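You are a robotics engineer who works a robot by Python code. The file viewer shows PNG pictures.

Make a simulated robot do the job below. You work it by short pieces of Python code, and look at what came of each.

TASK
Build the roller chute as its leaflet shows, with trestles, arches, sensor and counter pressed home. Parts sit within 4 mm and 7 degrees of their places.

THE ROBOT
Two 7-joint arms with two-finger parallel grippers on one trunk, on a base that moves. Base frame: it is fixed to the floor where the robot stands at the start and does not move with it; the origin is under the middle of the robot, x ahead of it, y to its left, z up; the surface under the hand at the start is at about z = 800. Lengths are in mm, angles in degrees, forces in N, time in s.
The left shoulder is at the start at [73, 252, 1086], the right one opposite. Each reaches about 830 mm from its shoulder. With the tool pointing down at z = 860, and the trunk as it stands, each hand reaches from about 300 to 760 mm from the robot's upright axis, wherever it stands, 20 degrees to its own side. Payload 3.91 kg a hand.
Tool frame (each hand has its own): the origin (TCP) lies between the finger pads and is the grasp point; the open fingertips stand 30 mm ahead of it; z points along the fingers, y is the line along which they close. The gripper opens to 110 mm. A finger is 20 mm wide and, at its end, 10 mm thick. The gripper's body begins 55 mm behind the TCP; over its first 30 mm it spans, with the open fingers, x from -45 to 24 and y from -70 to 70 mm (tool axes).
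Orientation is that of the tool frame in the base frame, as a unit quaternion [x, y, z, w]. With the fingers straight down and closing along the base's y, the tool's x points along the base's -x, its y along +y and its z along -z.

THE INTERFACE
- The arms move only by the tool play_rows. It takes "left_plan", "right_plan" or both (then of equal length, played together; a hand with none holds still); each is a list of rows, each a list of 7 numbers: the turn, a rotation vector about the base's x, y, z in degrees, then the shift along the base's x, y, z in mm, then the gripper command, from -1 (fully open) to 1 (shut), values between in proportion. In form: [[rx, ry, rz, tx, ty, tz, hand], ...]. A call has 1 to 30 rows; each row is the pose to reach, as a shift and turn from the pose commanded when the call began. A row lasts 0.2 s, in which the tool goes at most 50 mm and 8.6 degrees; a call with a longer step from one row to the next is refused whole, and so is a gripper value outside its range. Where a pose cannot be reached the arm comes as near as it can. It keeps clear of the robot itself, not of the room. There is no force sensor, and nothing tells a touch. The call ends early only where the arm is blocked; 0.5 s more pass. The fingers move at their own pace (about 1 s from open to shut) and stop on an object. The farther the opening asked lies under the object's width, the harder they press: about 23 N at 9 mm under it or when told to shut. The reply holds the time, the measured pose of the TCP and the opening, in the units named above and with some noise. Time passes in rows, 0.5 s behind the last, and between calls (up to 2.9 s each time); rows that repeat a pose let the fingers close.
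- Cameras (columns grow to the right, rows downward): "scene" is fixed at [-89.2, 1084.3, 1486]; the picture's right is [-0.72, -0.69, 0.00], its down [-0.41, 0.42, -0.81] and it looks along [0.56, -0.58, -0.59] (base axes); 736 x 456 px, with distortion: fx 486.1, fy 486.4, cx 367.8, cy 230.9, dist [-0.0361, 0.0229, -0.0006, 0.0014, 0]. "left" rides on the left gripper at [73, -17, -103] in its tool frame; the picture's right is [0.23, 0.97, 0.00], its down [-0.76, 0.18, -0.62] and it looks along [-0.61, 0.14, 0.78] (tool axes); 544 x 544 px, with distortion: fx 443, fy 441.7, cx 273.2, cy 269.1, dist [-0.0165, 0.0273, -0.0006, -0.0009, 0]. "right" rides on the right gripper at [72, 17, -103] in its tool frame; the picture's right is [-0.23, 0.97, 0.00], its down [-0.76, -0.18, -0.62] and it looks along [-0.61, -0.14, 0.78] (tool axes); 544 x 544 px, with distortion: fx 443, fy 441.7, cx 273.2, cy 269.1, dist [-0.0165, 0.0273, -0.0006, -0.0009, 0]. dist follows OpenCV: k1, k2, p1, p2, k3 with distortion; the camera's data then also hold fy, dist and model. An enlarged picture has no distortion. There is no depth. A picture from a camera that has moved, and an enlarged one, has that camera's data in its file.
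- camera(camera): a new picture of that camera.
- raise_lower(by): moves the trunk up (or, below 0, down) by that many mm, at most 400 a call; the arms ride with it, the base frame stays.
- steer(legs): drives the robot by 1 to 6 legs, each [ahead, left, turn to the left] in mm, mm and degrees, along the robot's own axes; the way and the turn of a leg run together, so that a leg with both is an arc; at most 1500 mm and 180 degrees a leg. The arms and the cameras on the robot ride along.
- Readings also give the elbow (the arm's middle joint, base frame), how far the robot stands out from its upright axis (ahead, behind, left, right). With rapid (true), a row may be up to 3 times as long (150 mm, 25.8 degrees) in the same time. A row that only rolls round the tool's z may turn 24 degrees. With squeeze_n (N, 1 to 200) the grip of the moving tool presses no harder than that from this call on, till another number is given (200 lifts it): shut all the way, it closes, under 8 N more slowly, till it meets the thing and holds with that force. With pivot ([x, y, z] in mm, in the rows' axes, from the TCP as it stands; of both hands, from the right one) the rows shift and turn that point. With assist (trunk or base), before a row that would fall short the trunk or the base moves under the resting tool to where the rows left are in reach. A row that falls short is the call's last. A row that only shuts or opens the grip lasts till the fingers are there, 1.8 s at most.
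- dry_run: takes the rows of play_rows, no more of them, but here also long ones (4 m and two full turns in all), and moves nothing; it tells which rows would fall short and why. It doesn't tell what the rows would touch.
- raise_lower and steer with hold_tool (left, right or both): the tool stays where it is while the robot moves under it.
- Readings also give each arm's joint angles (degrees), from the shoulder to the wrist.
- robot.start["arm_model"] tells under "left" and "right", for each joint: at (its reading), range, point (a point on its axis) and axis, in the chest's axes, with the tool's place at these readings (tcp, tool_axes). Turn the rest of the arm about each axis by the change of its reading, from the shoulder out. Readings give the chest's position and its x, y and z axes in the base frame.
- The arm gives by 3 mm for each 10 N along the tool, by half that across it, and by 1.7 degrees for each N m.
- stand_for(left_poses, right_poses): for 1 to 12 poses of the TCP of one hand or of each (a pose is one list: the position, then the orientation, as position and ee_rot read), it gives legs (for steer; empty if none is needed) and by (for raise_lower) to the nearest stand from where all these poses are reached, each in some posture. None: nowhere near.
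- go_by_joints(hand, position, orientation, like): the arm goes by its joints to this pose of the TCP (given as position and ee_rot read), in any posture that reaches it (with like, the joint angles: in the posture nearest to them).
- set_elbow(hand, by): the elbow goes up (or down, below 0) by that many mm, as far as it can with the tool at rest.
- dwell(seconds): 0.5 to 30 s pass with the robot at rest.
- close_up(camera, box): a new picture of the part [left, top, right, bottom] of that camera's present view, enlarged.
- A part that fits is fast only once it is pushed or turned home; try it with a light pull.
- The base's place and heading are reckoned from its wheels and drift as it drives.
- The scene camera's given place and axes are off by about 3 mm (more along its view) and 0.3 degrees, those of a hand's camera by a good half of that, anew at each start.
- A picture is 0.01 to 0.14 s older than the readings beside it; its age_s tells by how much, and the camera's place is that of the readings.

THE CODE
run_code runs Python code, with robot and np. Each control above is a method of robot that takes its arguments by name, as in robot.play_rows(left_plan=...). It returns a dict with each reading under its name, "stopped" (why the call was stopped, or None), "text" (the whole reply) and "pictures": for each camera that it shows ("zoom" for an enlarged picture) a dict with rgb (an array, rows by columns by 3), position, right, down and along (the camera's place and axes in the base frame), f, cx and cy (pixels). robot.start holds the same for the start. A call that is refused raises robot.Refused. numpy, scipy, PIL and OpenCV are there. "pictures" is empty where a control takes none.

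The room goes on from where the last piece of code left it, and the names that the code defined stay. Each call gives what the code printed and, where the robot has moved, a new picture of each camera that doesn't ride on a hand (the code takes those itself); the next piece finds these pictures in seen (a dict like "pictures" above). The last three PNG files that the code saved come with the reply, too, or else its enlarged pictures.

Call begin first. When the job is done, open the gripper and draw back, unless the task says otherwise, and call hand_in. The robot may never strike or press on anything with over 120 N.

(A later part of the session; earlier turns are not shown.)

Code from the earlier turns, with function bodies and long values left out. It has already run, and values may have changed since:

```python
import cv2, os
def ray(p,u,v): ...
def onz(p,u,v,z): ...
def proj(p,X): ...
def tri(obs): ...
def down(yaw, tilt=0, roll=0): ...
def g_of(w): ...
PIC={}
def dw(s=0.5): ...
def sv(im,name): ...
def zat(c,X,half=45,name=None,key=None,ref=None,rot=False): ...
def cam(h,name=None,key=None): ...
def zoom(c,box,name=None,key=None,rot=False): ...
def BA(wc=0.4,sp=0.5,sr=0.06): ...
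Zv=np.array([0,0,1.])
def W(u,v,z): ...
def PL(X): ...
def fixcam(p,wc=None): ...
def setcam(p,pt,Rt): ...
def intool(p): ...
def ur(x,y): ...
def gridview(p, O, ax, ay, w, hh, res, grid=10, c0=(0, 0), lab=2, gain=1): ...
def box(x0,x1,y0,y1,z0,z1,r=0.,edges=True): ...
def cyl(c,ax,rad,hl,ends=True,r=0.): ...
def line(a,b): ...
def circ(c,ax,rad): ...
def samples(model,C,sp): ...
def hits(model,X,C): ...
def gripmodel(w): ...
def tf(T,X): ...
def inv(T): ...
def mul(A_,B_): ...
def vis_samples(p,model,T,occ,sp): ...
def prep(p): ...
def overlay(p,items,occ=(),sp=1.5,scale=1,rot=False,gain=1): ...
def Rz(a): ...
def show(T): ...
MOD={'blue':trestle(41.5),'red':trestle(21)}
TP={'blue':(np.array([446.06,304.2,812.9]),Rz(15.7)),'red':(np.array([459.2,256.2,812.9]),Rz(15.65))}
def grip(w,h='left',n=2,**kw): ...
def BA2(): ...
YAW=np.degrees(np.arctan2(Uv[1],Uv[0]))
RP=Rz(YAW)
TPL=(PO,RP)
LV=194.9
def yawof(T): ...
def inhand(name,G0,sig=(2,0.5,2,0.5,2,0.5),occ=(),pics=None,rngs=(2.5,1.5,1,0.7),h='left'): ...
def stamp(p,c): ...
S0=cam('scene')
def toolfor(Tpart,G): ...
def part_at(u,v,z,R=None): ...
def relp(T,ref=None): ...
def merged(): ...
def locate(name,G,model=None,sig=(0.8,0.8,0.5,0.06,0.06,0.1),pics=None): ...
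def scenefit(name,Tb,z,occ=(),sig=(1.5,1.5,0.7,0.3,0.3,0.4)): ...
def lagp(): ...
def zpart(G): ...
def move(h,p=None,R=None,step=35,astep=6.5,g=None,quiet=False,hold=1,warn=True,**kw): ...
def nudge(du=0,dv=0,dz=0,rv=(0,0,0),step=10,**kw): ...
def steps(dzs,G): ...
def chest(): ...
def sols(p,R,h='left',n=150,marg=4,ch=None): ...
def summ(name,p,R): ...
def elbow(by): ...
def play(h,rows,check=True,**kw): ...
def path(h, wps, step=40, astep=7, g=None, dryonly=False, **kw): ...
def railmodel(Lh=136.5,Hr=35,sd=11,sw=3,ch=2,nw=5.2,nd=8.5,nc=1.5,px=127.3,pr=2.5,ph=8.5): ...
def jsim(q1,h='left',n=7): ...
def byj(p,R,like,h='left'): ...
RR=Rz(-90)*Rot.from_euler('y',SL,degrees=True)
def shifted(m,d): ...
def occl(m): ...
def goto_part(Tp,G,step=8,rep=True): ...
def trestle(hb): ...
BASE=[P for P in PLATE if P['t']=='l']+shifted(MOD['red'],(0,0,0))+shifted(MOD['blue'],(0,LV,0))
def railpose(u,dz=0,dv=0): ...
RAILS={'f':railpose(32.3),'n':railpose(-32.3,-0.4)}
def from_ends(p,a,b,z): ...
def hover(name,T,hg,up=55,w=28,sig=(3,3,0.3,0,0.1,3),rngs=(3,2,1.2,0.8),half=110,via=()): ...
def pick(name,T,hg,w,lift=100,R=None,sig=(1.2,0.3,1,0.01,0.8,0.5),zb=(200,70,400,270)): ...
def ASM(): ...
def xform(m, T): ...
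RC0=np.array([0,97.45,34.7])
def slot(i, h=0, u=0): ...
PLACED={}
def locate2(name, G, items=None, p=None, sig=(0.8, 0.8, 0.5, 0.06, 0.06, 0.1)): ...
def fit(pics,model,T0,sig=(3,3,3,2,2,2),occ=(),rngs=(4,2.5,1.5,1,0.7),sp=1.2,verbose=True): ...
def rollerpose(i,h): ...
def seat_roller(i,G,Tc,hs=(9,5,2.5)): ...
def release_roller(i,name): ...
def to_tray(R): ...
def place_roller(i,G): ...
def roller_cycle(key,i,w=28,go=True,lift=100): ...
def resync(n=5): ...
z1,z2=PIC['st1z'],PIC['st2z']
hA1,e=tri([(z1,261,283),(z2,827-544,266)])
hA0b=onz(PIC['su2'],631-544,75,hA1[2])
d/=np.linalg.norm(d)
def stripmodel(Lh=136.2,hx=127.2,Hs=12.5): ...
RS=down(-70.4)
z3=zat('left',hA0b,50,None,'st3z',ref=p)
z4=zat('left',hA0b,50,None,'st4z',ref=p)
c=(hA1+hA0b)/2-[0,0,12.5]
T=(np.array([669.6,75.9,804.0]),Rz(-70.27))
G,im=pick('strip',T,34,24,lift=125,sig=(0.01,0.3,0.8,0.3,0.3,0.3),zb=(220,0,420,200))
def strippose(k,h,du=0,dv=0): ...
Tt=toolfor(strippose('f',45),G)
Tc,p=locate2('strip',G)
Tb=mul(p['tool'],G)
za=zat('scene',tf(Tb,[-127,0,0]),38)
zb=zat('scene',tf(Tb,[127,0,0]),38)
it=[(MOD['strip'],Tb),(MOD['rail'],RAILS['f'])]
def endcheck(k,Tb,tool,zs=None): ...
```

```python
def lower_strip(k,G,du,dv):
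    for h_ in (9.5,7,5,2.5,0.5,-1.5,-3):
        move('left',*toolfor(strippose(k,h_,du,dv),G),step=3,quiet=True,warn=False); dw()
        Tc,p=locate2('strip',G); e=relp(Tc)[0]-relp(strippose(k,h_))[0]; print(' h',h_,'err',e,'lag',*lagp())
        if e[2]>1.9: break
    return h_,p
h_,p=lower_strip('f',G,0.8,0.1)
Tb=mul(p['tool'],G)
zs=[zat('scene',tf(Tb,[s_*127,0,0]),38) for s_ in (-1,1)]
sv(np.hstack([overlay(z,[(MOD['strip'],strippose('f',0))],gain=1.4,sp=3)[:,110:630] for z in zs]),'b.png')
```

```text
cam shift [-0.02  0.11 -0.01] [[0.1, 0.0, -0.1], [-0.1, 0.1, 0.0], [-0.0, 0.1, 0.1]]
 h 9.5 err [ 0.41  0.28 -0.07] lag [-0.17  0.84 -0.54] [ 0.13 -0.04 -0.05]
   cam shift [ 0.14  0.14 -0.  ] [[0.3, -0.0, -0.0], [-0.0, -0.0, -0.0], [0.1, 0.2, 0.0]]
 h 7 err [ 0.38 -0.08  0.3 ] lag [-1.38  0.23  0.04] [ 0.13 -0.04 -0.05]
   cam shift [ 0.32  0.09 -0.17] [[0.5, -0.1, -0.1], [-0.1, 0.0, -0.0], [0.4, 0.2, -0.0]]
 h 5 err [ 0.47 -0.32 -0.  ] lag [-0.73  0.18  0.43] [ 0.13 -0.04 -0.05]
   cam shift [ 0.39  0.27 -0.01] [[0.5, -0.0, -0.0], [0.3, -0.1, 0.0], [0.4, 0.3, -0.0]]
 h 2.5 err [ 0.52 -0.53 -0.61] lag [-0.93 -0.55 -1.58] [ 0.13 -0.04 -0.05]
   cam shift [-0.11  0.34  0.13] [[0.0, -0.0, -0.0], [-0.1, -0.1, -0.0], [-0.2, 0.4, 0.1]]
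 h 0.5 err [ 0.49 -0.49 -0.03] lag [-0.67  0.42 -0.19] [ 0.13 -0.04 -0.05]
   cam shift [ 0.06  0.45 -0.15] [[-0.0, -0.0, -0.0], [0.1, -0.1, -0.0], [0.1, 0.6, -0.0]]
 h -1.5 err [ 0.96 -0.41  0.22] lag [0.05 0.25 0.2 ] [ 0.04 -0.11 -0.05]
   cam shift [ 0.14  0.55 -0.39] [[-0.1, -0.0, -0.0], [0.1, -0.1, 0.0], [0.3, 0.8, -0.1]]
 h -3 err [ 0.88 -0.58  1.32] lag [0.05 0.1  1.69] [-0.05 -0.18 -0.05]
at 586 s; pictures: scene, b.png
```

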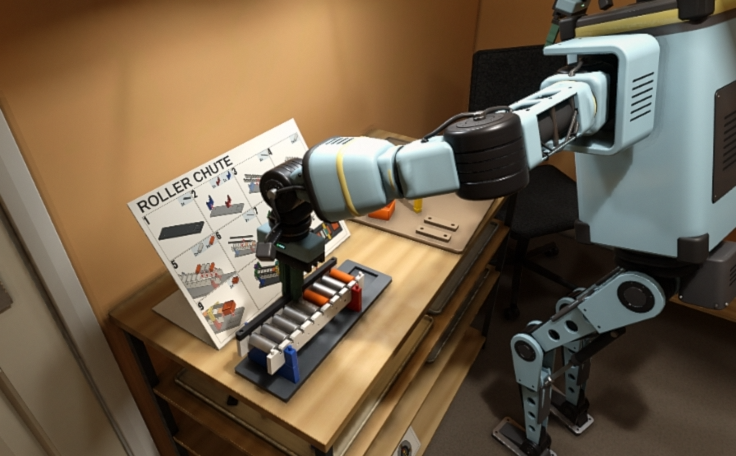

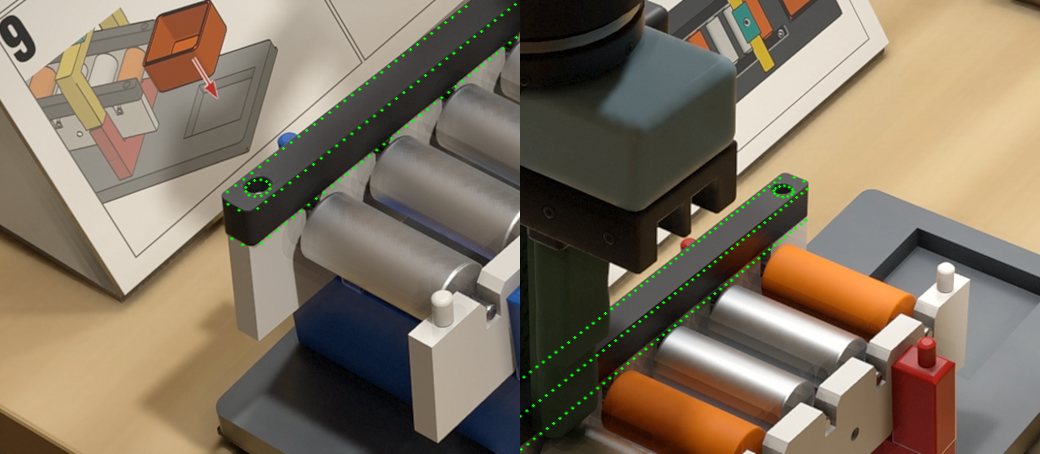

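```python
def release_strip(k,G,du,dv):
    move('left',*toolfor(strippose(k,-4.5,du-0.3,dv),G),step=3,quiet=True,warn=False); print(*lagp())
    move('left',*toolfor(strippose(k,-0.8,du-0.3,dv),G),step=3,quiet=True,warn=False)
    grip(22,n=3); nudge(0,0,15,step=5); nudge(0,0,55,step=25)
    PLACED['strip_'+k]=strippose(k,0)
release_strip('f',G,0.8,0.1)
hB0=onz(PIC['su2'],839-544,211,816.5); hB1=onz(PIC['st1'],350,334,816.5); print(hB0,hB1,np.linalg.norm(hB0-hB1))
d=(hB1-hB0)/np.linalg.norm(hB1-hB0); yb=np.degrees(np.arctan2(-d[1],-d[0])); print(yb)
path('left',[([500,480,985],down(-75)),([620,300,975],down(-75))],g=-1)
path('left',[([*(hB1[:2]-25*d[:2]),935],down(yb))]); dw(); p=cam('left',None,'st1b'); z1=zat('left',hB1,50,None,'st1bz',ref=p)
path('left',[([*(hB0[:2]+45*d[:2]+[-22,-5]),915],down(yb))]); dw(); p=cam('left',None,'st3b'); z3=zat('left',hB0,50,None,'st3bz',ref=p)
T=((hB0+hB1)/2-[0,0,12.5],Rz(yb))
T=fit([z1,z3,PIC['st1b'],PIC['st3b']],MOD['strip'],T,(3,3,0.2,0.1,0.05,1),rngs=(4,2,1.2,0.8,0.6),sp=0.8); print(show(T)); TP['stripB']=T
sv(np.hstack([overlay(z,[(MOD['strip'],T)],gain=1.6,sp=0.8) for z in (z1,z3)]),'a.png')
sv(np.hstack([PIC['st1b']['rgb'][:380],PIC['st3b']['rgb'][:380]]),'b.png')
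```

```text
[ 0.26 -0.04  3.08] [-0.05 -0.19  0.11]
opening 21.8
[811.26  58.67 816.5 ] [746.44 304.34 816.5 ] 254.07013631906275
-75.22088354650624
left cmd [620. 300. 975.] lag [-0.7  0.9 -0.3] [ 0.09 -0.07  0.11] open 109.6 q [104.3, 66.0, -88.3, 109.5, 86.4, -87.3, -24.2] elbow [401.8, 521.0, 1181.6]
left cmd [752.82 280.16 935.  ] lag [-0.82  1.94 -0.4 ] [ 0.09 -0.07  0.34] open 109.6 q [100.7, 44.6, -87.9, 71.5, 85.2, -83.9, -40.7] elbow [484.8, 429.3, 1159.9]
left cmd [777.78  97.18 915.  ] lag [-1.18  1.12  0.9 ] [ 0.09 -0.07  0.34] open 109.6 q [99.5, 17.5, -87.5, 52.4, 82.6, -83.6, -32.7] elbow [532.0, 279.3, 1141.9]
fit d [ 0.56 -0.13  0.02 -0.01 -0.01  0.63] inl 1050/1429
pos [778.87 180.93 804.02] ypr [-74.59  -0.01  -0.01]
at 597 s; pictures: scene, a.png, b.png
```

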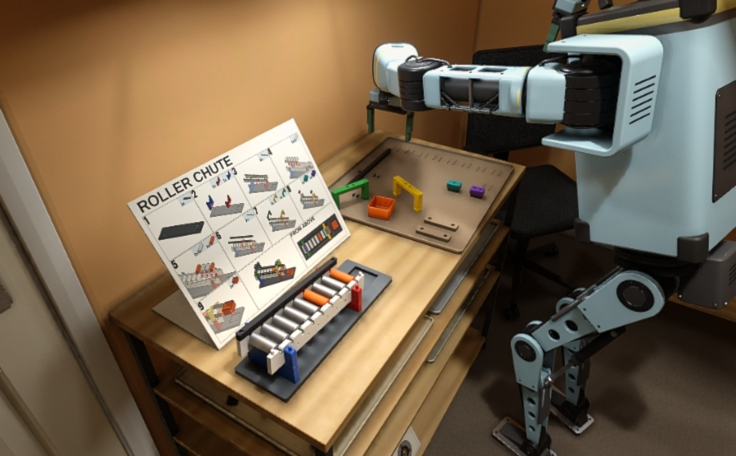

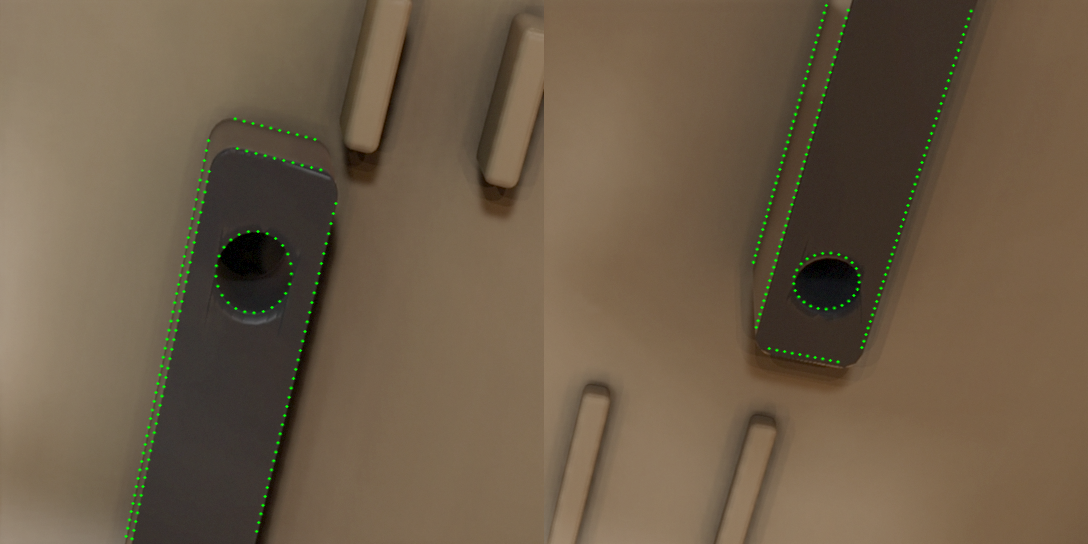

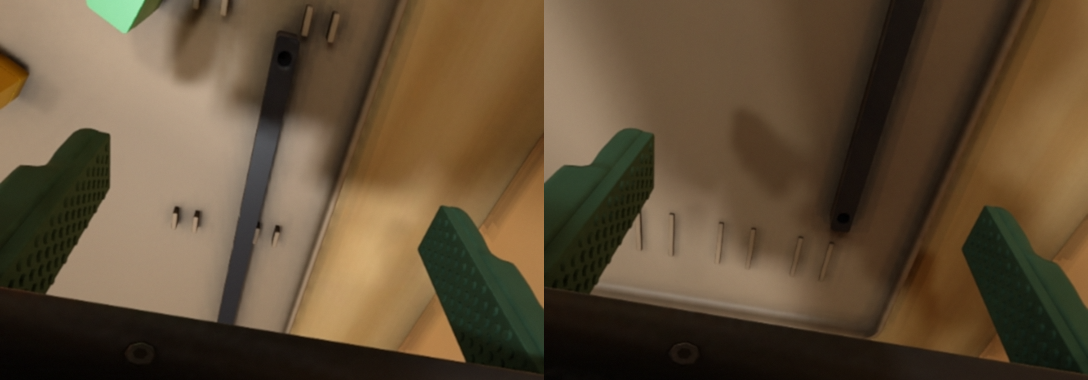

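```python
T=TP['stripB']
path('left',[(T[0]+[0,0,90],down(yawof(T)))],g=g_of(60)); dw(); p=cam('left'); z=zat('left',T[0],140,ref=p)
T2=fit([z],MOD['strip'],T,(0.01,3,0.2,0.1,0.05,0.3),rngs=(2,1.2,0.8)); print(show(T2))
sv(gridview(p,T[0]+[0,0,3],T[1].apply([1,0,0]),T[1].apply([0,1,0]),700,400,0.18,5,(0,0),2,1.6),'a.png')
print(path('left',[(T[0]+[0,0,34],down(yawof(T)))],dryonly=True))
```

```text
left cmd [778.87 180.93 894.02] lag [-1.47  1.07 -0.62] [ 0.09 -0.07  0.02] open 60.3 q [97.7, 28.0, -88.2, 57.6, 83.0, -81.0, -37.3] elbow [518.7, 339.3, 1135.4]
fit d [-0.    0.74  0.01 -0.01  0.   -0.  ] inl 219/331
pos [779.58 181.13 804.03] ypr [-74.59  -0.01  -0.01]
every row is in reach
at 599 s; pictures: scene, a.png
```

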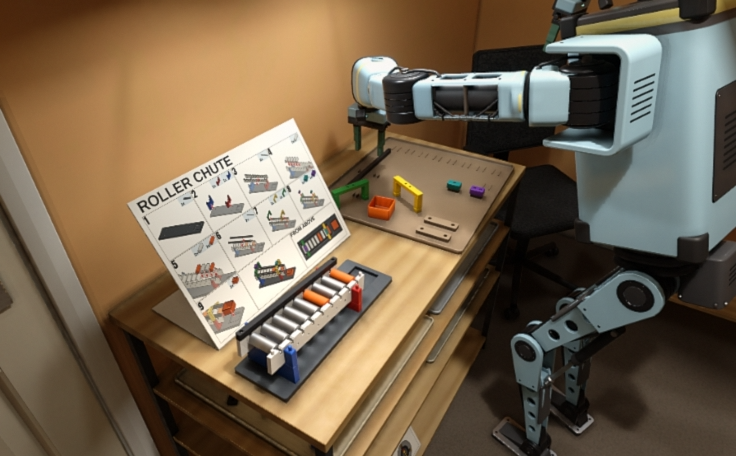

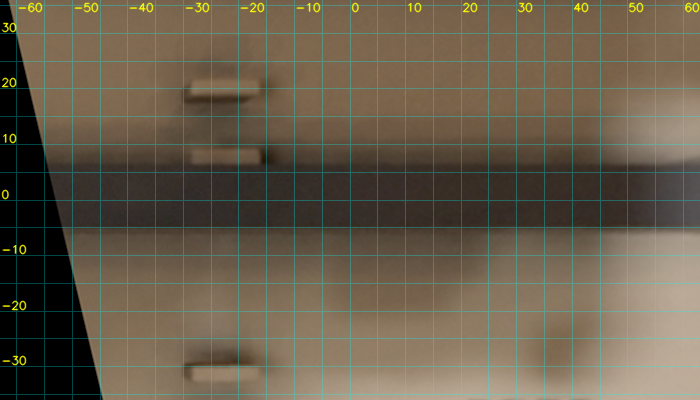

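```python
T=(np.array([779.2,180.8,804.0]),Rz(-74.59))
G,im=pick('strip',T,34,23,lift=115,sig=(0.01,0.3,0.8,0.3,0.3,0.3),zb=(220,0,420,200))
Tt=toolfor(strippose('n',45),G)
path('left',[([640,230,980],down(-77)),([520,330,985],down(-79)),Tt],step=35)
move('left',*toolfor(strippose('n',12),G),step=12); dw()
Tc,p=locate2('strip',G); print(*relp(Tc),'want',*relp(strippose('n',12)))
Tb=mul(p['tool'],G); o,zs=endcheck('n',Tc,p['tool'])
it=[(MOD['strip'],Tc),(MOD['rail'],RAILS['n'])]
sv(np.hstack([overlay(z,it,gain=1.4,sp=2)[:,110:630] for z in zs]),'b.png')
```

```text
opening 23.1
lag [-0.1 -0.3 -0.9]
opening 10.0
fit d [-0.    0.05  0.2  -0.03  0.01  0.02] inl 119/121
in hand [ 0.    0.05 33.8 ] [ 0.03  0.01 -0.02]
left cmd [388.45 700.51 962.43] lag [-0.85  1.09 -0.93] [0.11 0.12 0.07] open 10.0 q [99.6, 118.5, -93.6, 95.9, 87.5, -76.6, -92.3] elbow [114.2, 567.9, 1219.9]
left cmd [387.71 703.88 929.61] lag [-0.31  1.32 -0.01] [0.11 0.12 0.07] open 10.0 q [99.1, 116.8, -98.8, 94.0, 87.4, -71.0, -92.3]
   cam shift [ 0.05 -0.2  -0.02] [[0.1, 0.1, -0.0], [0.1, -0.3, 0.0], [0.0, 0.0, 0.0]]
[-32.09  92.6   81.81] [  4.64   4.84 -89.91] want [-32.2   92.54  81.44] [  4.71   4.71 -89.91]
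end -1 hole-peg: dV 0.78 dU 0.77 h 12.26  rail shift [ 0.02 -0.17 -0.02]
end 1 hole-peg: dV 0.48 dU 0.52 h 12.13  rail shift [ 0.04 -0.28 -0.03]
at 612 s; pictures: scene, b.png
```

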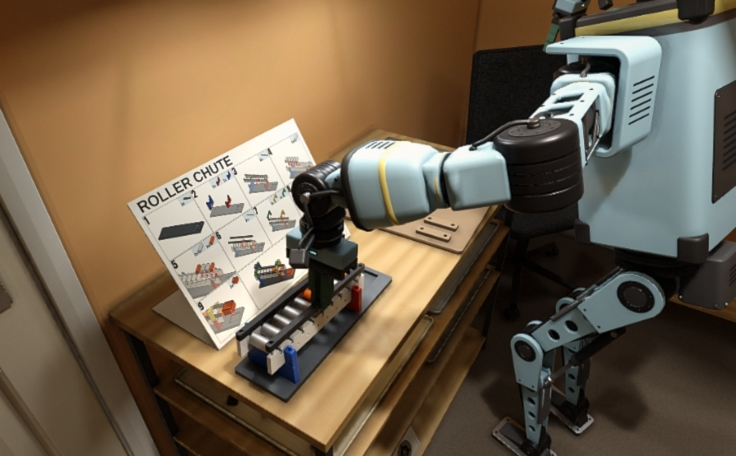

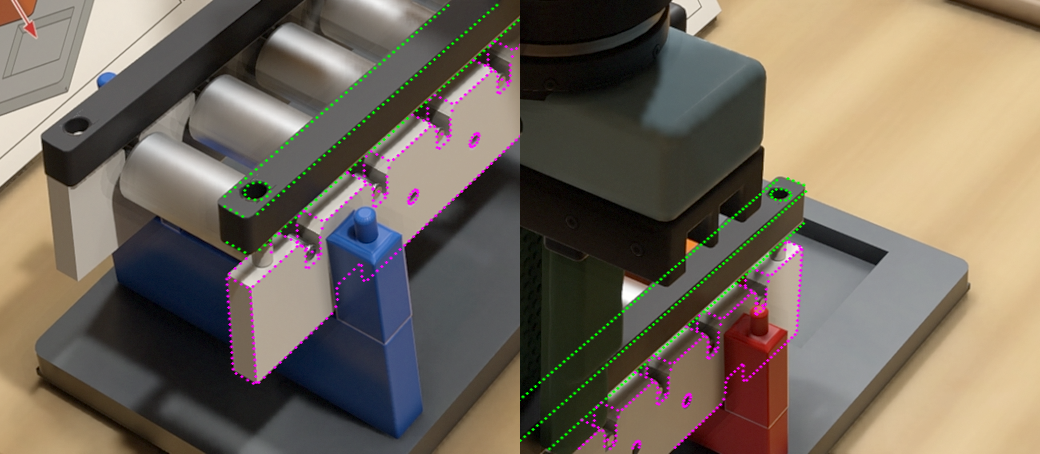

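```python
h_,p=lower_strip('n',G,-0.3,-0.9)
Tb=mul(p['tool'],G)
zs=[zat('scene',tf(Tb,[s_*127,0,0]),38) for s_ in (-1,1)]
sv(np.hstack([overlay(z,[(MOD['strip'],strippose('n',0))],gain=1.4,sp=3)[:,110:630] for z in zs]),'b.png')
```

```text
cam shift [-0.43  0.    0.02] [[-0.4, -0.0, 0.0], [-0.3, -0.1, -0.0], [-0.5, 0.1, -0.0]]
 h 9.5 err [ 0.68 -0.99 -0.71] lag [ 0.49  0.62 -1.32] [0.13 0.1  0.07]
   cam shift [ 0.19 -0.02  0.04] [[0.2, -0.0, -0.0], [0.3, -0.1, 0.1], [0.1, 0.0, 0.0]]
 h 7 err [-0.13 -1.28 -0.06] lag [ 1.21 -0.11 -0.23] [-0.03  0.11  0.07]
   cam shift [ 0.38 -0.07 -0.02] [[0.4, -0.0, -0.0], [0.2, -0.0, 0.0], [0.4, 0.0, 0.0]]
 h 5 err [ 0.02 -0.44  0.02] lag [0.32 0.8  0.56] [0.13 0.1  0.07]
   cam shift [0.06 0.29 0.05] [[0.0, 0.0, -0.0], [0.1, 0.3, 0.0], [0.0, 0.0, 0.0]]
 h 2.5 err [-0.13 -1.09 -0.71] lag [-0.24 -0.16 -0.76] [0.13 0.1  0.07]
   cam shift [0.26 0.1  0.06] [[0.3, 0.0, -0.0], [0.4, 0.1, 0.1], [0.2, 0.0, 0.0]]
 h 0.5 err [-0.13 -0.81 -0.4 ] lag [ 0.58  0.58 -0.17] [0.13 0.1  0.07]
   cam shift [ 0.53 -0.21  0.04] [[-0.1, 0.0, 0.0], [-0.1, 0.0, -0.0], [1.2, -0.0, 0.0]]
 h -1.5 err [-0.82 -1.13  0.01] lag [-0.25 -1.09  0.62] [0.05 0.02 0.07]
   cam shift [ 0.5  -0.28 -0.03] [[-0.1, 0.0, 0.0], [-0.2, -0.1, -0.0], [1.2, -0.0, 0.0]]
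 h -3 err [-0.8  -1.57  1.55] lag [-0.27 -1.34  2.11] [ 0.04  0.03 -0.02]
at 620 s; pictures: scene, b.png
```

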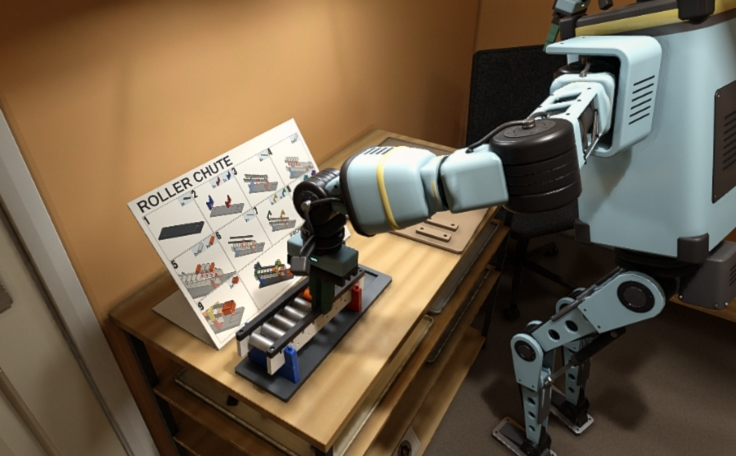

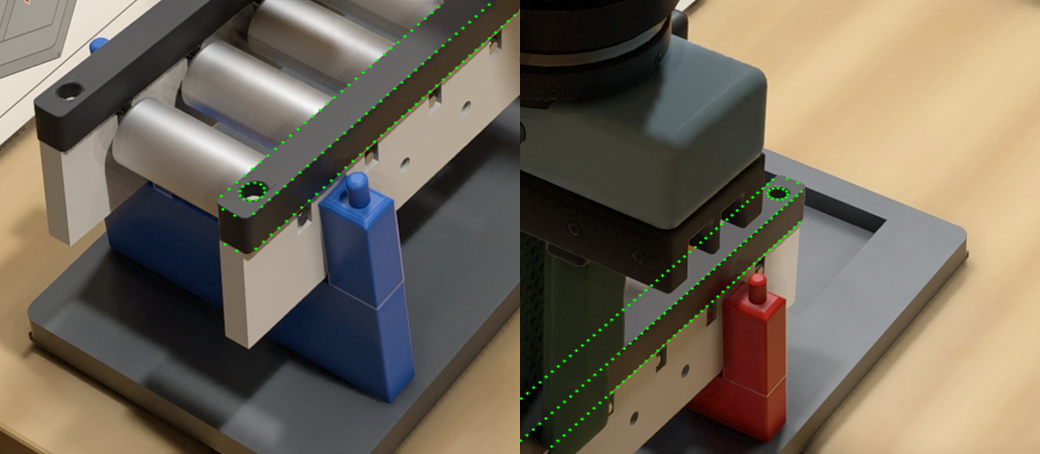

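```python
release_strip('n',G,0.0,-0.9)
path('left',[([480,480,985],down(-75)),([540,320,960],down(-100,-5))],g=-1); dw(); p=cam('left',None,'ya1')
path('left',[([575,250,960],down(-15,5))]); dw(); p=cam('left',None,'ya2')
path('left',[([610,335,960],down(-15,-8))]); dw(); p=cam('left',None,'ga1')
sv(np.hstack([PIC[k]['rgb'][:380] for k in ('ya1','ya2')]),'a.png'); sv(PIC['ga1']['rgb'][:380],'b.png')
zoom('scene',[325,165,431,231],'c.png','sc_arch')
```

```text
[-0.36 -1.48  3.5 ] [ 0.03 -0.13 -0.1 ]
opening 21.9
left cmd [540. 320. 960.] lag [-0.9  1.  -1. ] [-0.18  0.23  0.09] open 109.8 q [97.5, 79.6, -86.7, 123.8, 87.4, -80.7, -48.9] elbow [330.1, 559.2, 1184.2]
left cmd [575. 250. 960.] lag [0.3 0.7 0.2] [-0.07  0.1  -0.07] open 109.8 q [100.1, 61.2, -87.6, 115.6, 87.1, -90.1, 46.4] elbow [419.5, 501.3, 1173.1]
left cmd [610. 335. 960.] lag [ 1.  -0.6  0.3] [-0.21 -0.07 -0.22] open 109.8 q [97.0, 74.9, -84.8, 114.7, 79.9, -78.2, 32.6] elbow [354.5, 543.2, 1179.0]
at 632 s; pictures: scene, a.png, b.png, c.png
```

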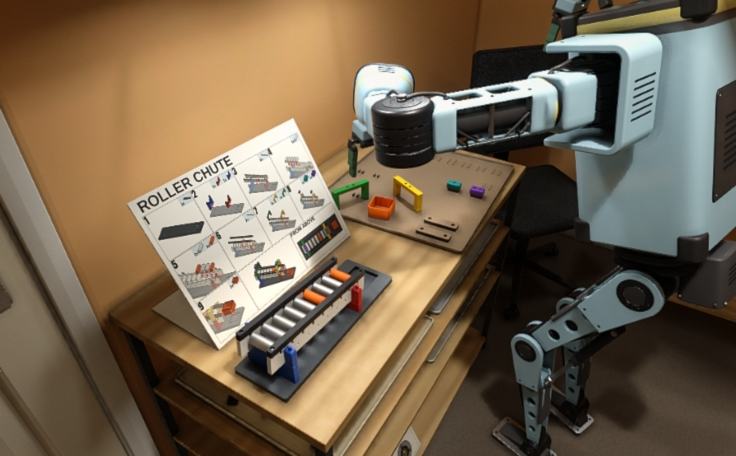

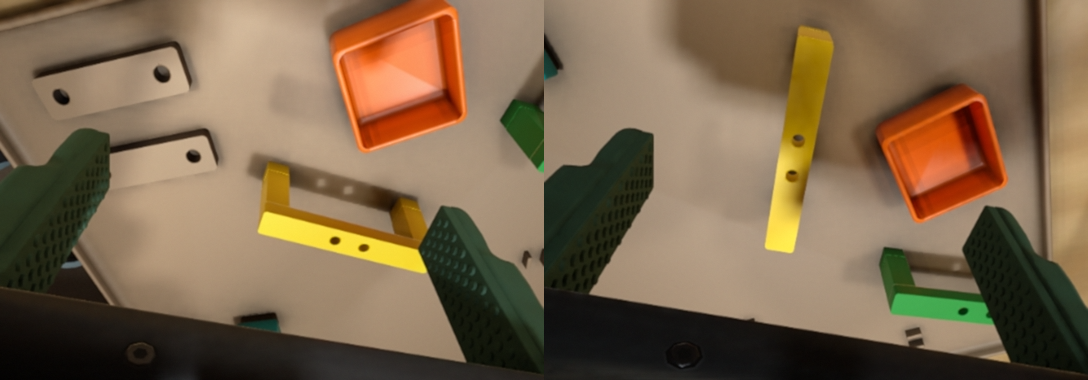

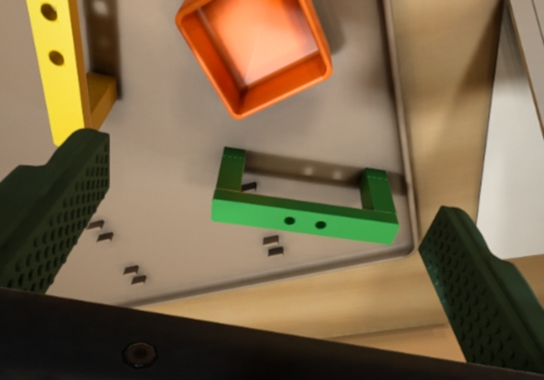

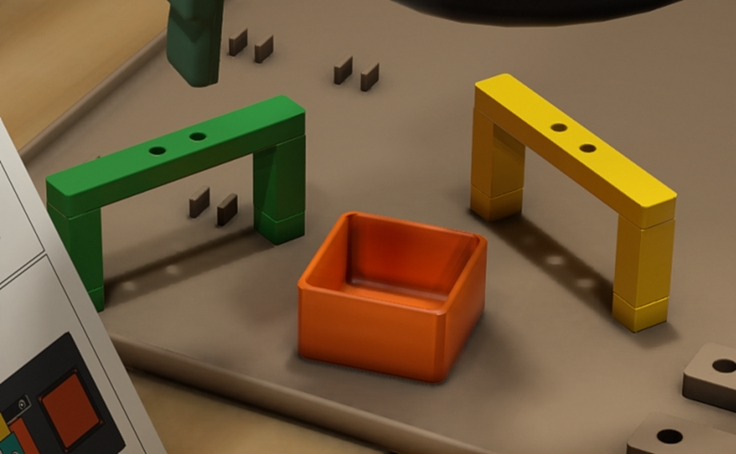

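```python
A,B,C=PIC['ya1'],PIC['ya2'],PIC['ga1']
y1,e1=tri([(A,335,240),(B,797-544,140),(C,48,12)]); y2,e2=tri([(A,363,247),(B,791-544,175),(C,56,58)]); print(y1,e1,y2,e2,np.linalg.norm(y1-y2))
zt=(y1[2]+y2[2])/2
g1=onz(C,290,220,zt); g2=onz(C,320,225,zt); print(g1,g2)
zc=zoom('left',[200,95,410,305],None,'ga1z')
cg=(g1+g2)/2; d=onz(C,391,243,zt)-onz(C,213,221,zt); print(np.linalg.norm(d)); d/=np.linalg.norm(d); nrm=np.cross(Zv,d); yg=np.degrees(np.arctan2(d[1],d[0])); print(cg,yg)
sv(np.vstack([gridview(zc,cg,-d,-nrm,900,200,0.14,2,(0,0),2,1.2),gridview(zc,cg+7*nrm-[0,0,27],-d,Zv,900,460,0.14,2,(0,-27),2,1.5)]),'a.png')
```

```text
[575.8  240.94 858.33] [0.63, 0.51, 0.54] [593.26 236.93 858.41] [0.36, 0.35, 0.44] 17.910356884217766
[685.31 336.41 858.37] [689.21 353.6  858.37]
105.66245352882436
[687.26 345.01 858.37] 80.18525637183707
at 632 s; pictures: a.png
```

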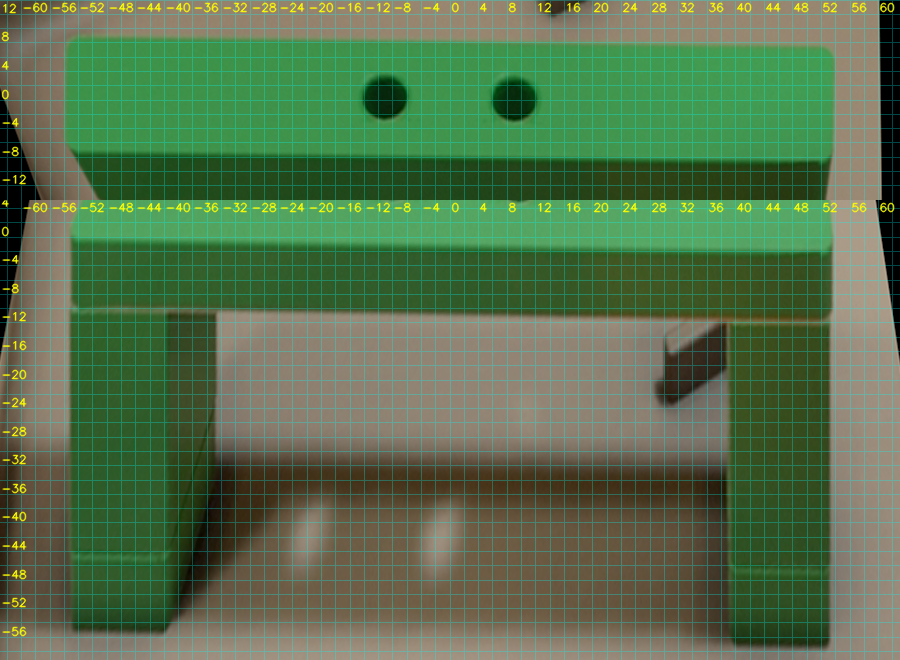

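```python
def archmodel():
    H=54.5; m=[box(-53,53,-8,8,H-9.6,H,0.,edges=False)]
    for y in (-8,8):
        m+=[line((-51.5,y*1.005,z),(51.5,y*1.005,z)) for z in (H+0.04,)]+[line((-38,y*1.005,H-9.64),(38,y*1.005,H-9.64))]
    for s_ in (-1,1):
        m+=[line((s_*53.04,-6.5,H+0.04),(s_*53.04,6.5,H+0.04)),box(s_*39,s_*53,-8,8,0,H-9.6,0.6),circ((s_*9,0,H+0.02),2,3.1)]
    return m
MOD['arch']=archmodel()
TP['green']=fit([zc,C,B],MOD['arch'],(cg-[0,0,54.5],Rz(79.5)),(2,2,1,0.1,0.1,2),rngs=(2.5,1.5,1,0.7)); print(show(TP['green']))
d=y2-y1; TP['yellow']=fit([A,B,C],MOD['arch'],((y1+y2)/2-[0,0,54.5],Rz(np.degrees(np.arctan2(d[1],d[0])))),(2,2,1,0.1,0.1,3),rngs=(4,2.5,1.5,1,0.7)); print(show(TP['yellow']))
sv(np.hstack([overlay(zc,[(MOD['arch'],TP['green'])])[100:480],overlay(B,[(MOD['arch'],TP['yellow'])])[:380]]),'a.png')
bl=onz(S0,219,349,800); br=onz(S0,351,236,800); e=(bl-br)/np.linalg.norm(bl-br)
for b,(u,v) in ((br,(293,119)),(bl,(128,204))):
    o,w=ray(S0,u,v); t=((b-o)@e)/(w@e); print(b,o+t*w,PL(b),PL(o+t*w))
```

```text
fit d [-0.06  0.41  0.42  0.01  0.01 -0.12] inl 872/1099
pos [686.85 345.02 804.29] ypr [79.38  0.01  0.01]
fit d [-0.41  0.33  0.67  0.   -0.   -0.42] inl 639/1025
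pos [584.2  239.35 804.54] ypr [-13.35  -0.     0.  ]
[589.21 439.14 800.  ] [ 739.98  467.05 1061.19] [ 108.11 -212.62  -14.55] [ 261.37 -217.51  246.64]
[512.88 851.39 800.  ] [ 662.6   879.11 1059.38] [121.49 206.43 -14.55] [273.68 201.57 244.83]
at 632 s; pictures: a.png
```

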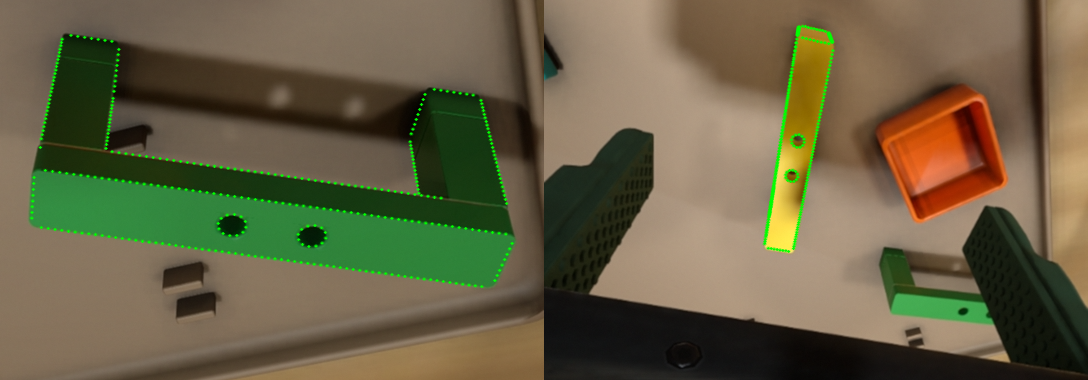

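```python
T=TP['green']; R=down(yawof(T))
path('left',[([610,300,965],down(30)),([640,310,960],R),(T[0]+[0,0,64.5+45],R)],g=g_of(50)); dw()
p=cam('left'); z=zat('left',T[0]+[0,0,50],150,ref=p)
T1=fit([p,z],MOD['arch'],T,(2,2,0.3,0.05,0.05,1),rngs=(2.5,1.5,1,0.7)); print(show(T1)); assert fit.frac>0.55 and np.linalg.norm(fit.x[:3])<2.5
G,im=pick('arch',T1,64.5,30,lift=80,sig=(1,0.3,0.7,0.3,0.3,0.3),zb=(200,0,440,240))
sv(np.hstack([overlay(z,[(MOD['arch'],T1)]),im]),'a.png')
```

```text
left cmd [686.85 345.02 913.79] lag [-0.75  1.58 -0.09] [ 0.16 -0.02  0.07] open 50.7 q [96.3, 60.2, -87.1, 88.3, 83.3, -81.0, 115.1] elbow [423.6, 497.3, 1156.1]
fit d [ 0.22  0.38  0.04 -0.   -0.    0.17] inl 605/746
pos [686.51 345.3  804.33] ypr [79.55  0.01  0.  ]
opening 30.3
lag [ 0.49  0.4  -0.23]
opening 15.2
fit d [-0.38  0.07  0.22 -0.14  0.02 -0.03] inl 196/204
in hand [ 0.38  0.07 64.28] [0.13 0.03 0.03]
at 644 s; pictures: scene, a.png
```

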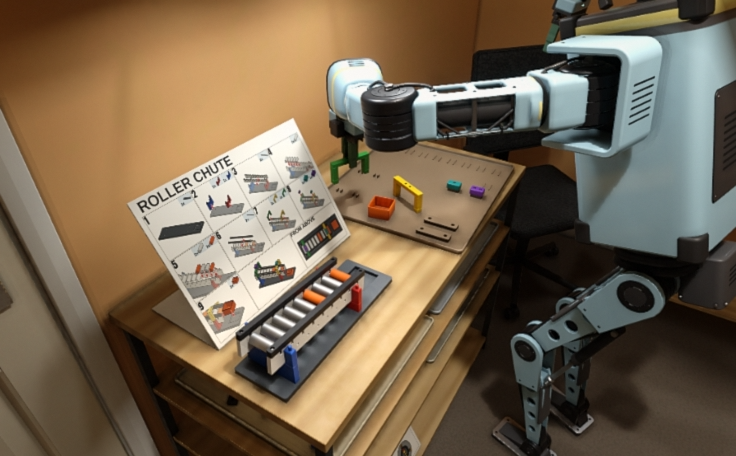

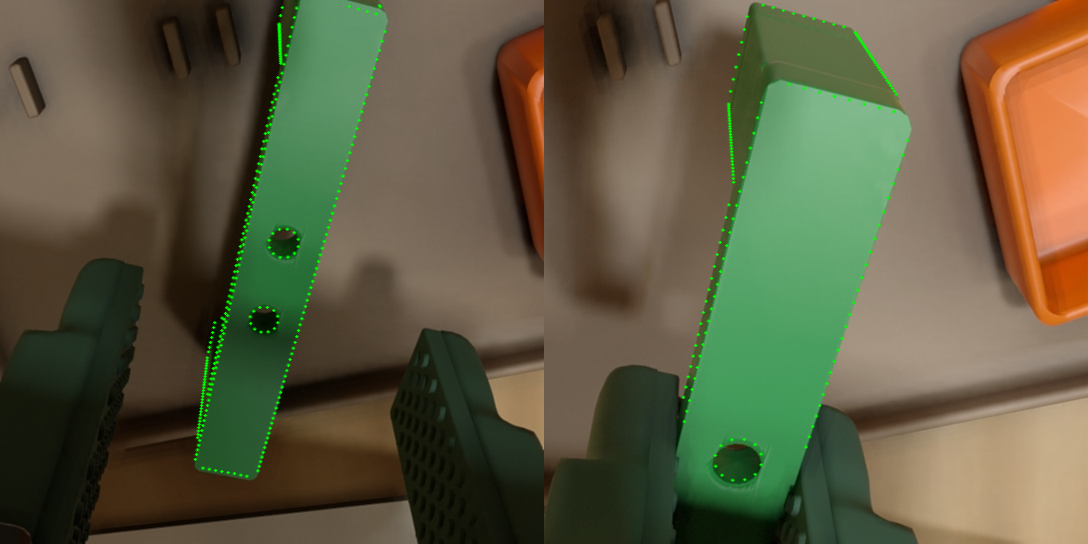

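```python
def ASM2(): return ASM()+[(MOD['strip'],PLACED['strip_f']),(MOD['strip'],PLACED['strip_n'])]
def archpose(v,hb,h,du=0,dv=0): return part_at(du,v+dv,hb+34.5+h)
def locate3(name,G,pics=None,items=None):
    pics=pics or [cam('left')]; p=pics[0]; Tb=mul(p['tool'],G); items=items or ASM()
    occ0=[(MOD[name],Tb)]+[(MOD[n.split('_')[0]],T) for n,T in PLACED.items()]
    ds=[];ws=[]
    for i,(m_,T) in enumerate(items):
        try: T2=fit(pics,m_,T,(1,1,0.5,0.01,0.01,0.01),[o for o in occ0 if o[1] is not T]+[it for j,it in enumerate(items) if j!=i],rngs=(1.8,1.1,0.8),verbose=False)
        except ValueError: continue
        Rw=T[1].as_matrix(); ds.append(T2[0]-T[0]); ws.append(Rw@fit.info[:3,:3]@Rw.T)
    d=np.linalg.solve(sum(ws),sum(w@x for w,x in zip(ws,ds)))
    print('   cam shift',RP.inv().apply(d),[np.round(RP.inv().apply(x),1).tolist() for x in ds])
    return (Tb[0]-d,Tb[1]),p
path('left',[([600,310,990],down(60)),([520,380,1000],down(YAW))])
path('left',[toolfor(archpose(LV,41.5,42),G)])
move('left',*toolfor(archpose(LV,41.5,20),G),step=12); dw()
Tc,p=locate3('arch',G); print(*relp(Tc))
Tb=mul(p['tool'],G); z=zat('scene',W(0,LV,105),42); T=scenefit('arch',Tc,z,ASM2(),sig=(1.5,1.5,0.5,0.2,0.2,0.3))
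sv(overlay(p,[(MOD['arch'],Tb)]+ASM2(),sp=2,scale=1.4)[:500],'a.png'); sv(overlay(z,[(MOD['arch'],Tc),(BASE,TPL)],ASM2()[1:]+[(gripmodel(16),p['tool'])],sp=2.5,gain=1.3),'b.png')
```

```text
left cmd [ 520.  380. 1000.] lag [-1.   0.4 -0.7] [-0.11 -0.01 -0.14] open 15.2 q [98.8, 89.2, -80.3, 126.6, 89.1, -88.7, 56.8] elbow [280.8, 572.8, 1194.9]
left cmd [397.03 814.08 996.83] lag [-0.63  1.92 -1.73] [ 0.11 -0.09 -0.06] open 15.2 q [100.2, 104.6, -87.8, 54.5, 96.1, -85.3, -30.7] elbow [195.8, 581.0, 1209.0]
left cmd [397.03 814.08 974.83] lag [-0.33  1.92 -0.63] [-0.01 -0.1  -0.06] open 15.2 q [100.0, 104.0, -92.3, 54.2, 98.9, -81.5, -30.9]
   cam shift [ 0.16 -0.65  0.03] [[0.3, -0.8, 0.0], [0.4, -0.5, 0.0], [0.1, -0.6, -0.1]]
[  0.14 196.12  95.6 ] [ 0.07 -0.11  0.06]
fit d [ 0.57 -1.07  0.11  0.03  0.06  0.05] inl 185/238
by scene [  0.71 195.05  95.71] [ 0.1  -0.05  0.11]
at 650 s; pictures: scene, a.png, b.png
```

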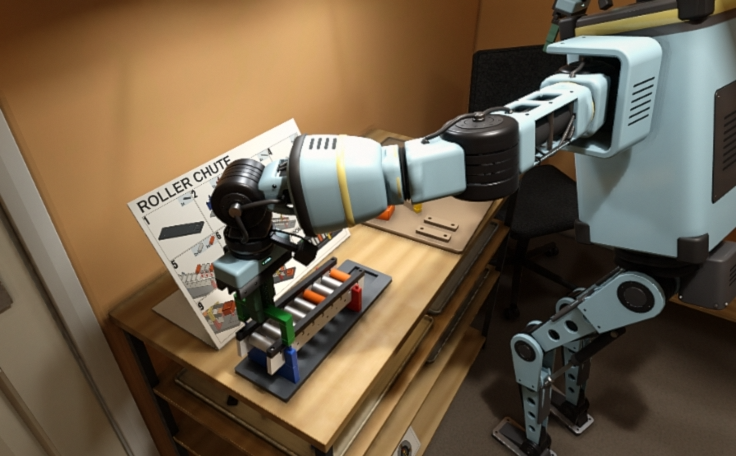

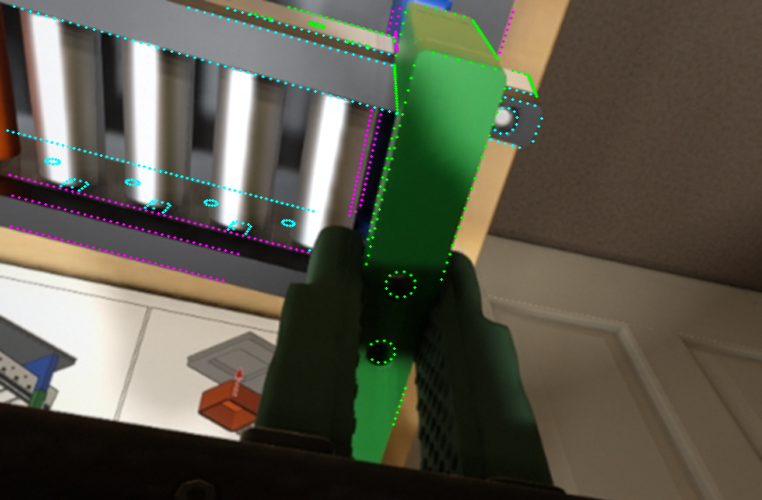

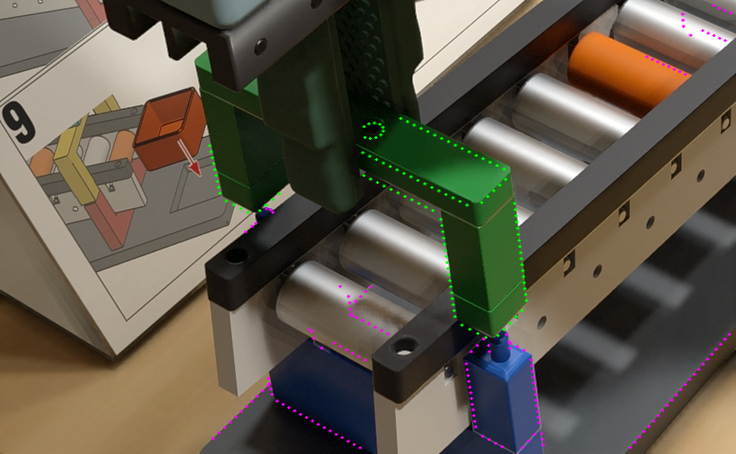

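```python
def lower_to(name,G,posef,hs,off,items=None,fixat=(),lim=1.9):
    off=np.array(off,float)
    for h_ in hs:
        T=posef(h_); move('left',*toolfor((T[0]+RP.apply([off[0],off[1],0]),T[1]),G),step=3,quiet=True,warn=False); dw()
        Tc,p=locate3(name,G,items=items); e=relp(Tc)[0]-relp(T)[0]; print(' h',h_,'err',e,'lag',*lagp())
        if e[2]>lim: print('contact'); break
        if h_ in fixat: off-=0.7*e[:2]
    return h_,off,p
pf=lambda h:archpose(LV,41.5,h)
h_,off,p=lower_to('arch',G,pf,(18,14,10.5,8,6,4,2,0,-2,-4),(-0.1,-1.1),fixat=(18,14,10.5))
z=zat('scene',W(0,LV,100),42,'b.png')
```

```text
cam shift [-0.15 -0.92  0.02] [[0.4, -1.0, -0.0], [0.2, -0.2, 0.0], [-0.3, -0.8, -0.1]]
 h 18 err [ 0.69  0.34 -0.35] lag [ 0.18  0.7  -0.33] [-0.03 -0.1  -0.06]
   cam shift [ 0.52 -0.66 -0.04] [[-0.1, -1.0, -0.0], [0.3, -0.3, 0.0], [0.6, -0.3, -0.0]]
 h 14 err [ 0.01 -0.52  0.01] lag [ 1.44  0.25 -0.23] [-0.03 -0.1  -0.06]
   cam shift [ 0.18 -0.65 -0.08] [[0.0, -0.8, -0.0], [0.1, -0.5, -0.0], [0.2, -0.5, -0.1]]
 h 10.5 err [ 0.18 -0.45 -0.47] lag [ 0.84 -0.08 -0.63] [-0.03 -0.1  -0.06]
   cam shift [-0.45 -0.1   0.12] [[0.1, -0.1, -0.0], [0.0, -0.3, 0.0], [-0.5, 0.1, -0.0]]
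 h 8 err [-0.08 -0.12 -0.51] lag [ 0.03  0.93 -0.63] [ 0.08 -0.11 -0.06]
   cam shift [ 0.31 -0.1   0.08] [[0.3, -0.3, -0.0], [0.6, 0.2, 0.1], [0.2, -0.1, 0.0]]
 h 6 err [ 0.23 -1.38 -1.68] lag [ 0.73 -1.47 -2.23] [ 0.08 -0.11 -0.06]
   cam shift [-0.12 -0.53  0.05] [[-0.1, -0.7, -0.0], [0.3, -0.4, 0.0], [-0.2, -0.4, -0.1]]
 h 4 err [ 0.08 -0.07 -0.52] lag [ 1.47  0.52 -0.73] [-0.03 -0.1  -0.06]
   cam shift [-0.47 -0.47  0.04] [[-0.0, -0.6, -0.0], [-0.1, -0.5, -0.0], [-0.5, -0.3, -0.1]]
 h 2 err [ 0.1  -0.05 -0.84] lag [-0.06  0.03 -1.73] [-0.03 -0.1  -0.06]
   cam shift [-0.24 -0.4   0.05] [[-0.2, -0.5, -0.0], [0.2, -0.3, 0.0], [-0.3, -0.3, -0.0]]
 h 0 err [ 0.02  0.01 -0.4 ] lag [-0.12  0.25 -0.43] [-0.03 -0.1  -0.06]
   cam shift [-0.42 -0.47 -0.  ] [[-0.1, -0.6, -0.0], [-0.1, -0.3, -0.0], [-0.5, -0.4, -0.1]]
 h -2 err [0.35 0.13 0.76] lag [-0.    0.33  1.47] [-0.03 -0.1   0.05]
   cam shift [ 0.03 -0.35  0.04] [[-0.4, -0.5, -0.0], [0.4, -0.2, 0.0], [-0.0, -0.3, -0.1]]
 h -4 err [0.29 0.11 3.23] lag [-0.02  0.23  3.47] [ 0.08 -0.11  0.05]
contact
at 661 s; pictures: scene, b.png
```

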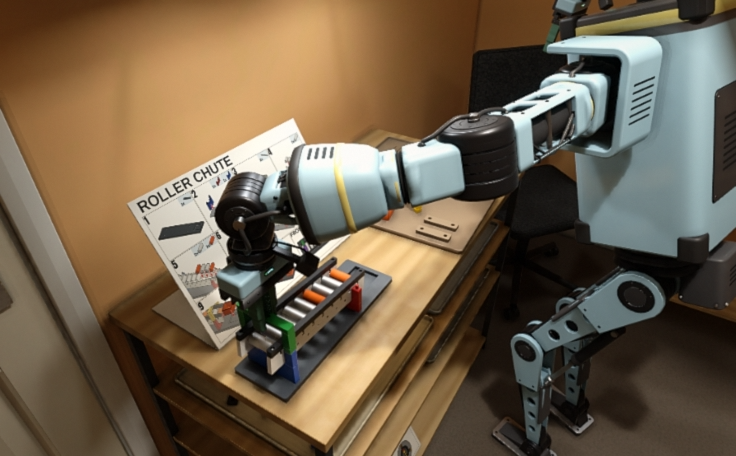

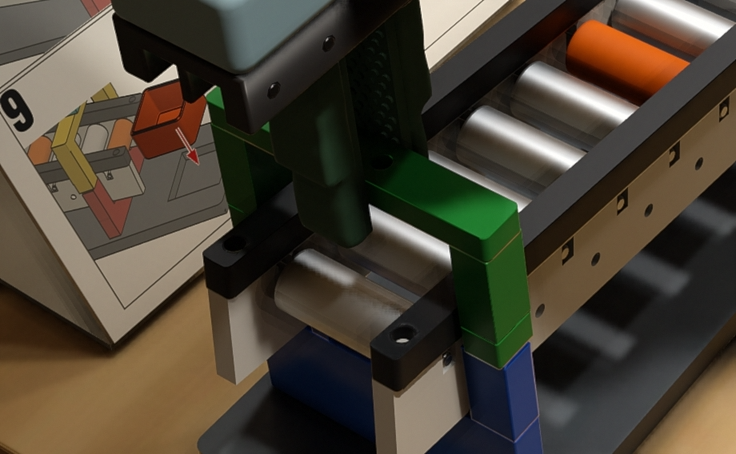

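```python
def press_pull(G,press=6.5,back=9.7,pull=3.5):
    steps((-press/2,-press/2,back,pull),G)
    held=lagp()[0][2]; print('pull lag',held); return held
held=press_pull(G)
G2,qs=inhand('arch',G,sig=(1,0.3,3,0.3,0.5,0.3),pics=[zoom('left',(200,0,440,240))])
nudge(0,0,-3.5)
z=zat('scene',W(0,LV,100),42,'b.png')
```

```text
meas [  0.29 194.72  75.26] cmd [ -0.72 194.24  68.75] [-0.12  0.25  6.72] [ 0.08 -0.11  0.05]
meas [  0.52 194.69  75.43] cmd [ -0.72 194.24  65.5 ] [-0.14  0.15  9.87] [ 0.17 -0.35  0.17]
meas [ -0.15 194.5   75.62] cmd [ -0.72 194.24  75.2 ] [-0.06  0.54  0.17] [-0.05 -0.33 -0.06]
meas [ -0.35 194.83  78.85] cmd [ -0.72 194.24  78.7 ] [0.53 1.34 0.97] [ 0.2  -0.12 -0.06]
pull lag 0.9703611021078586
fit d [-0.27 -0.12  0.95 -0.02 -0.02  0.06] inl 193/204
in hand [ 0.65 -0.05 63.33] [ 0.15  0.01 -0.03]
at 667 s; pictures: scene, b.png
```

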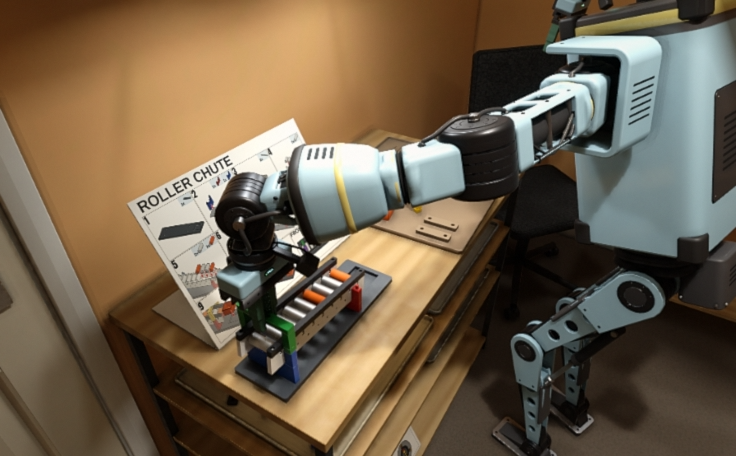

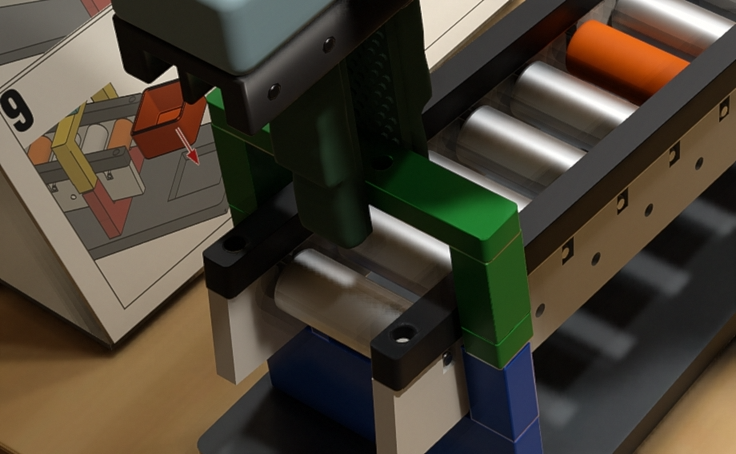

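```python
def crop(z,X,hw=60,hh=50,k=4,gain=1.4):
    u,v=proj(z,X)[0].astype(int); im=z['rgb'][max(v-hh,0):v+hh,max(u-hw,0):u+hw]; im=(255*(im/255.)**(1/gain)).astype(np.uint8)
    return cv2.resize(im,(2*hw*k,2*hh*k),interpolation=cv2.INTER_CUBIC)
zA=zat('scene',W(-20,LV,80),38)
Gref,_=inhand('arch',G,sig=(1,0.3,3,0.3,0.5,0.3),pics=[zoom('left',(200,0,440,240))])
steps((-4,-4,-3,-2,-2),G)
G2,_=inhand('arch',G,sig=(1,0.3,3,0.3,0.5,0.3),pics=[zoom('left',(200,0,440,240))])
zB=zat('scene',W(-20,LV,80),38)
sv(np.hstack([crop(z,W(-46,LV,76)) for z in (zA,zB)]),'a.png')
```

```text
fit d [-0.18 -0.12  1.04 -0.02 -0.05  0.06] inl 188/203
in hand [ 0.56 -0.05 63.25] [ 0.15 -0.02 -0.03]
meas [ -0.63 195.57  76.3 ] cmd [ -0.72 194.24  71.2 ] [-0.89  0.93  4.57] [ 0.41 -0.26  0.05]
meas [ -0.64 195.54  76.28] cmd [ -0.72 194.24  67.2 ] [-0.91  0.83  8.47] [ 0.4  -0.38  0.05]
meas [  0.32 194.67  75.58] cmd [ -0.72 194.24  64.2 ] [-1.14  0.27 10.67] [ 0.39 -0.49  0.05]
meas [  0.57 195.21  74.88] cmd [ -0.72 194.24  62.2 ] [-0.12  1.17 12.77] [ 0.25 -0.71  0.17]
meas [  0.27 195.38  72.12] cmd [ -0.72 194.24  60.2 ] [-0.85  0.2  11.47] [ 0.37 -0.72  0.17]
fit d [-0.24 -0.01  3.47 -0.    0.17 -0.03] inl 183/204
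in hand [ 0.61  0.07 60.82] [0.13 0.2  0.06]
at 672 s; pictures: scene, a.png
```

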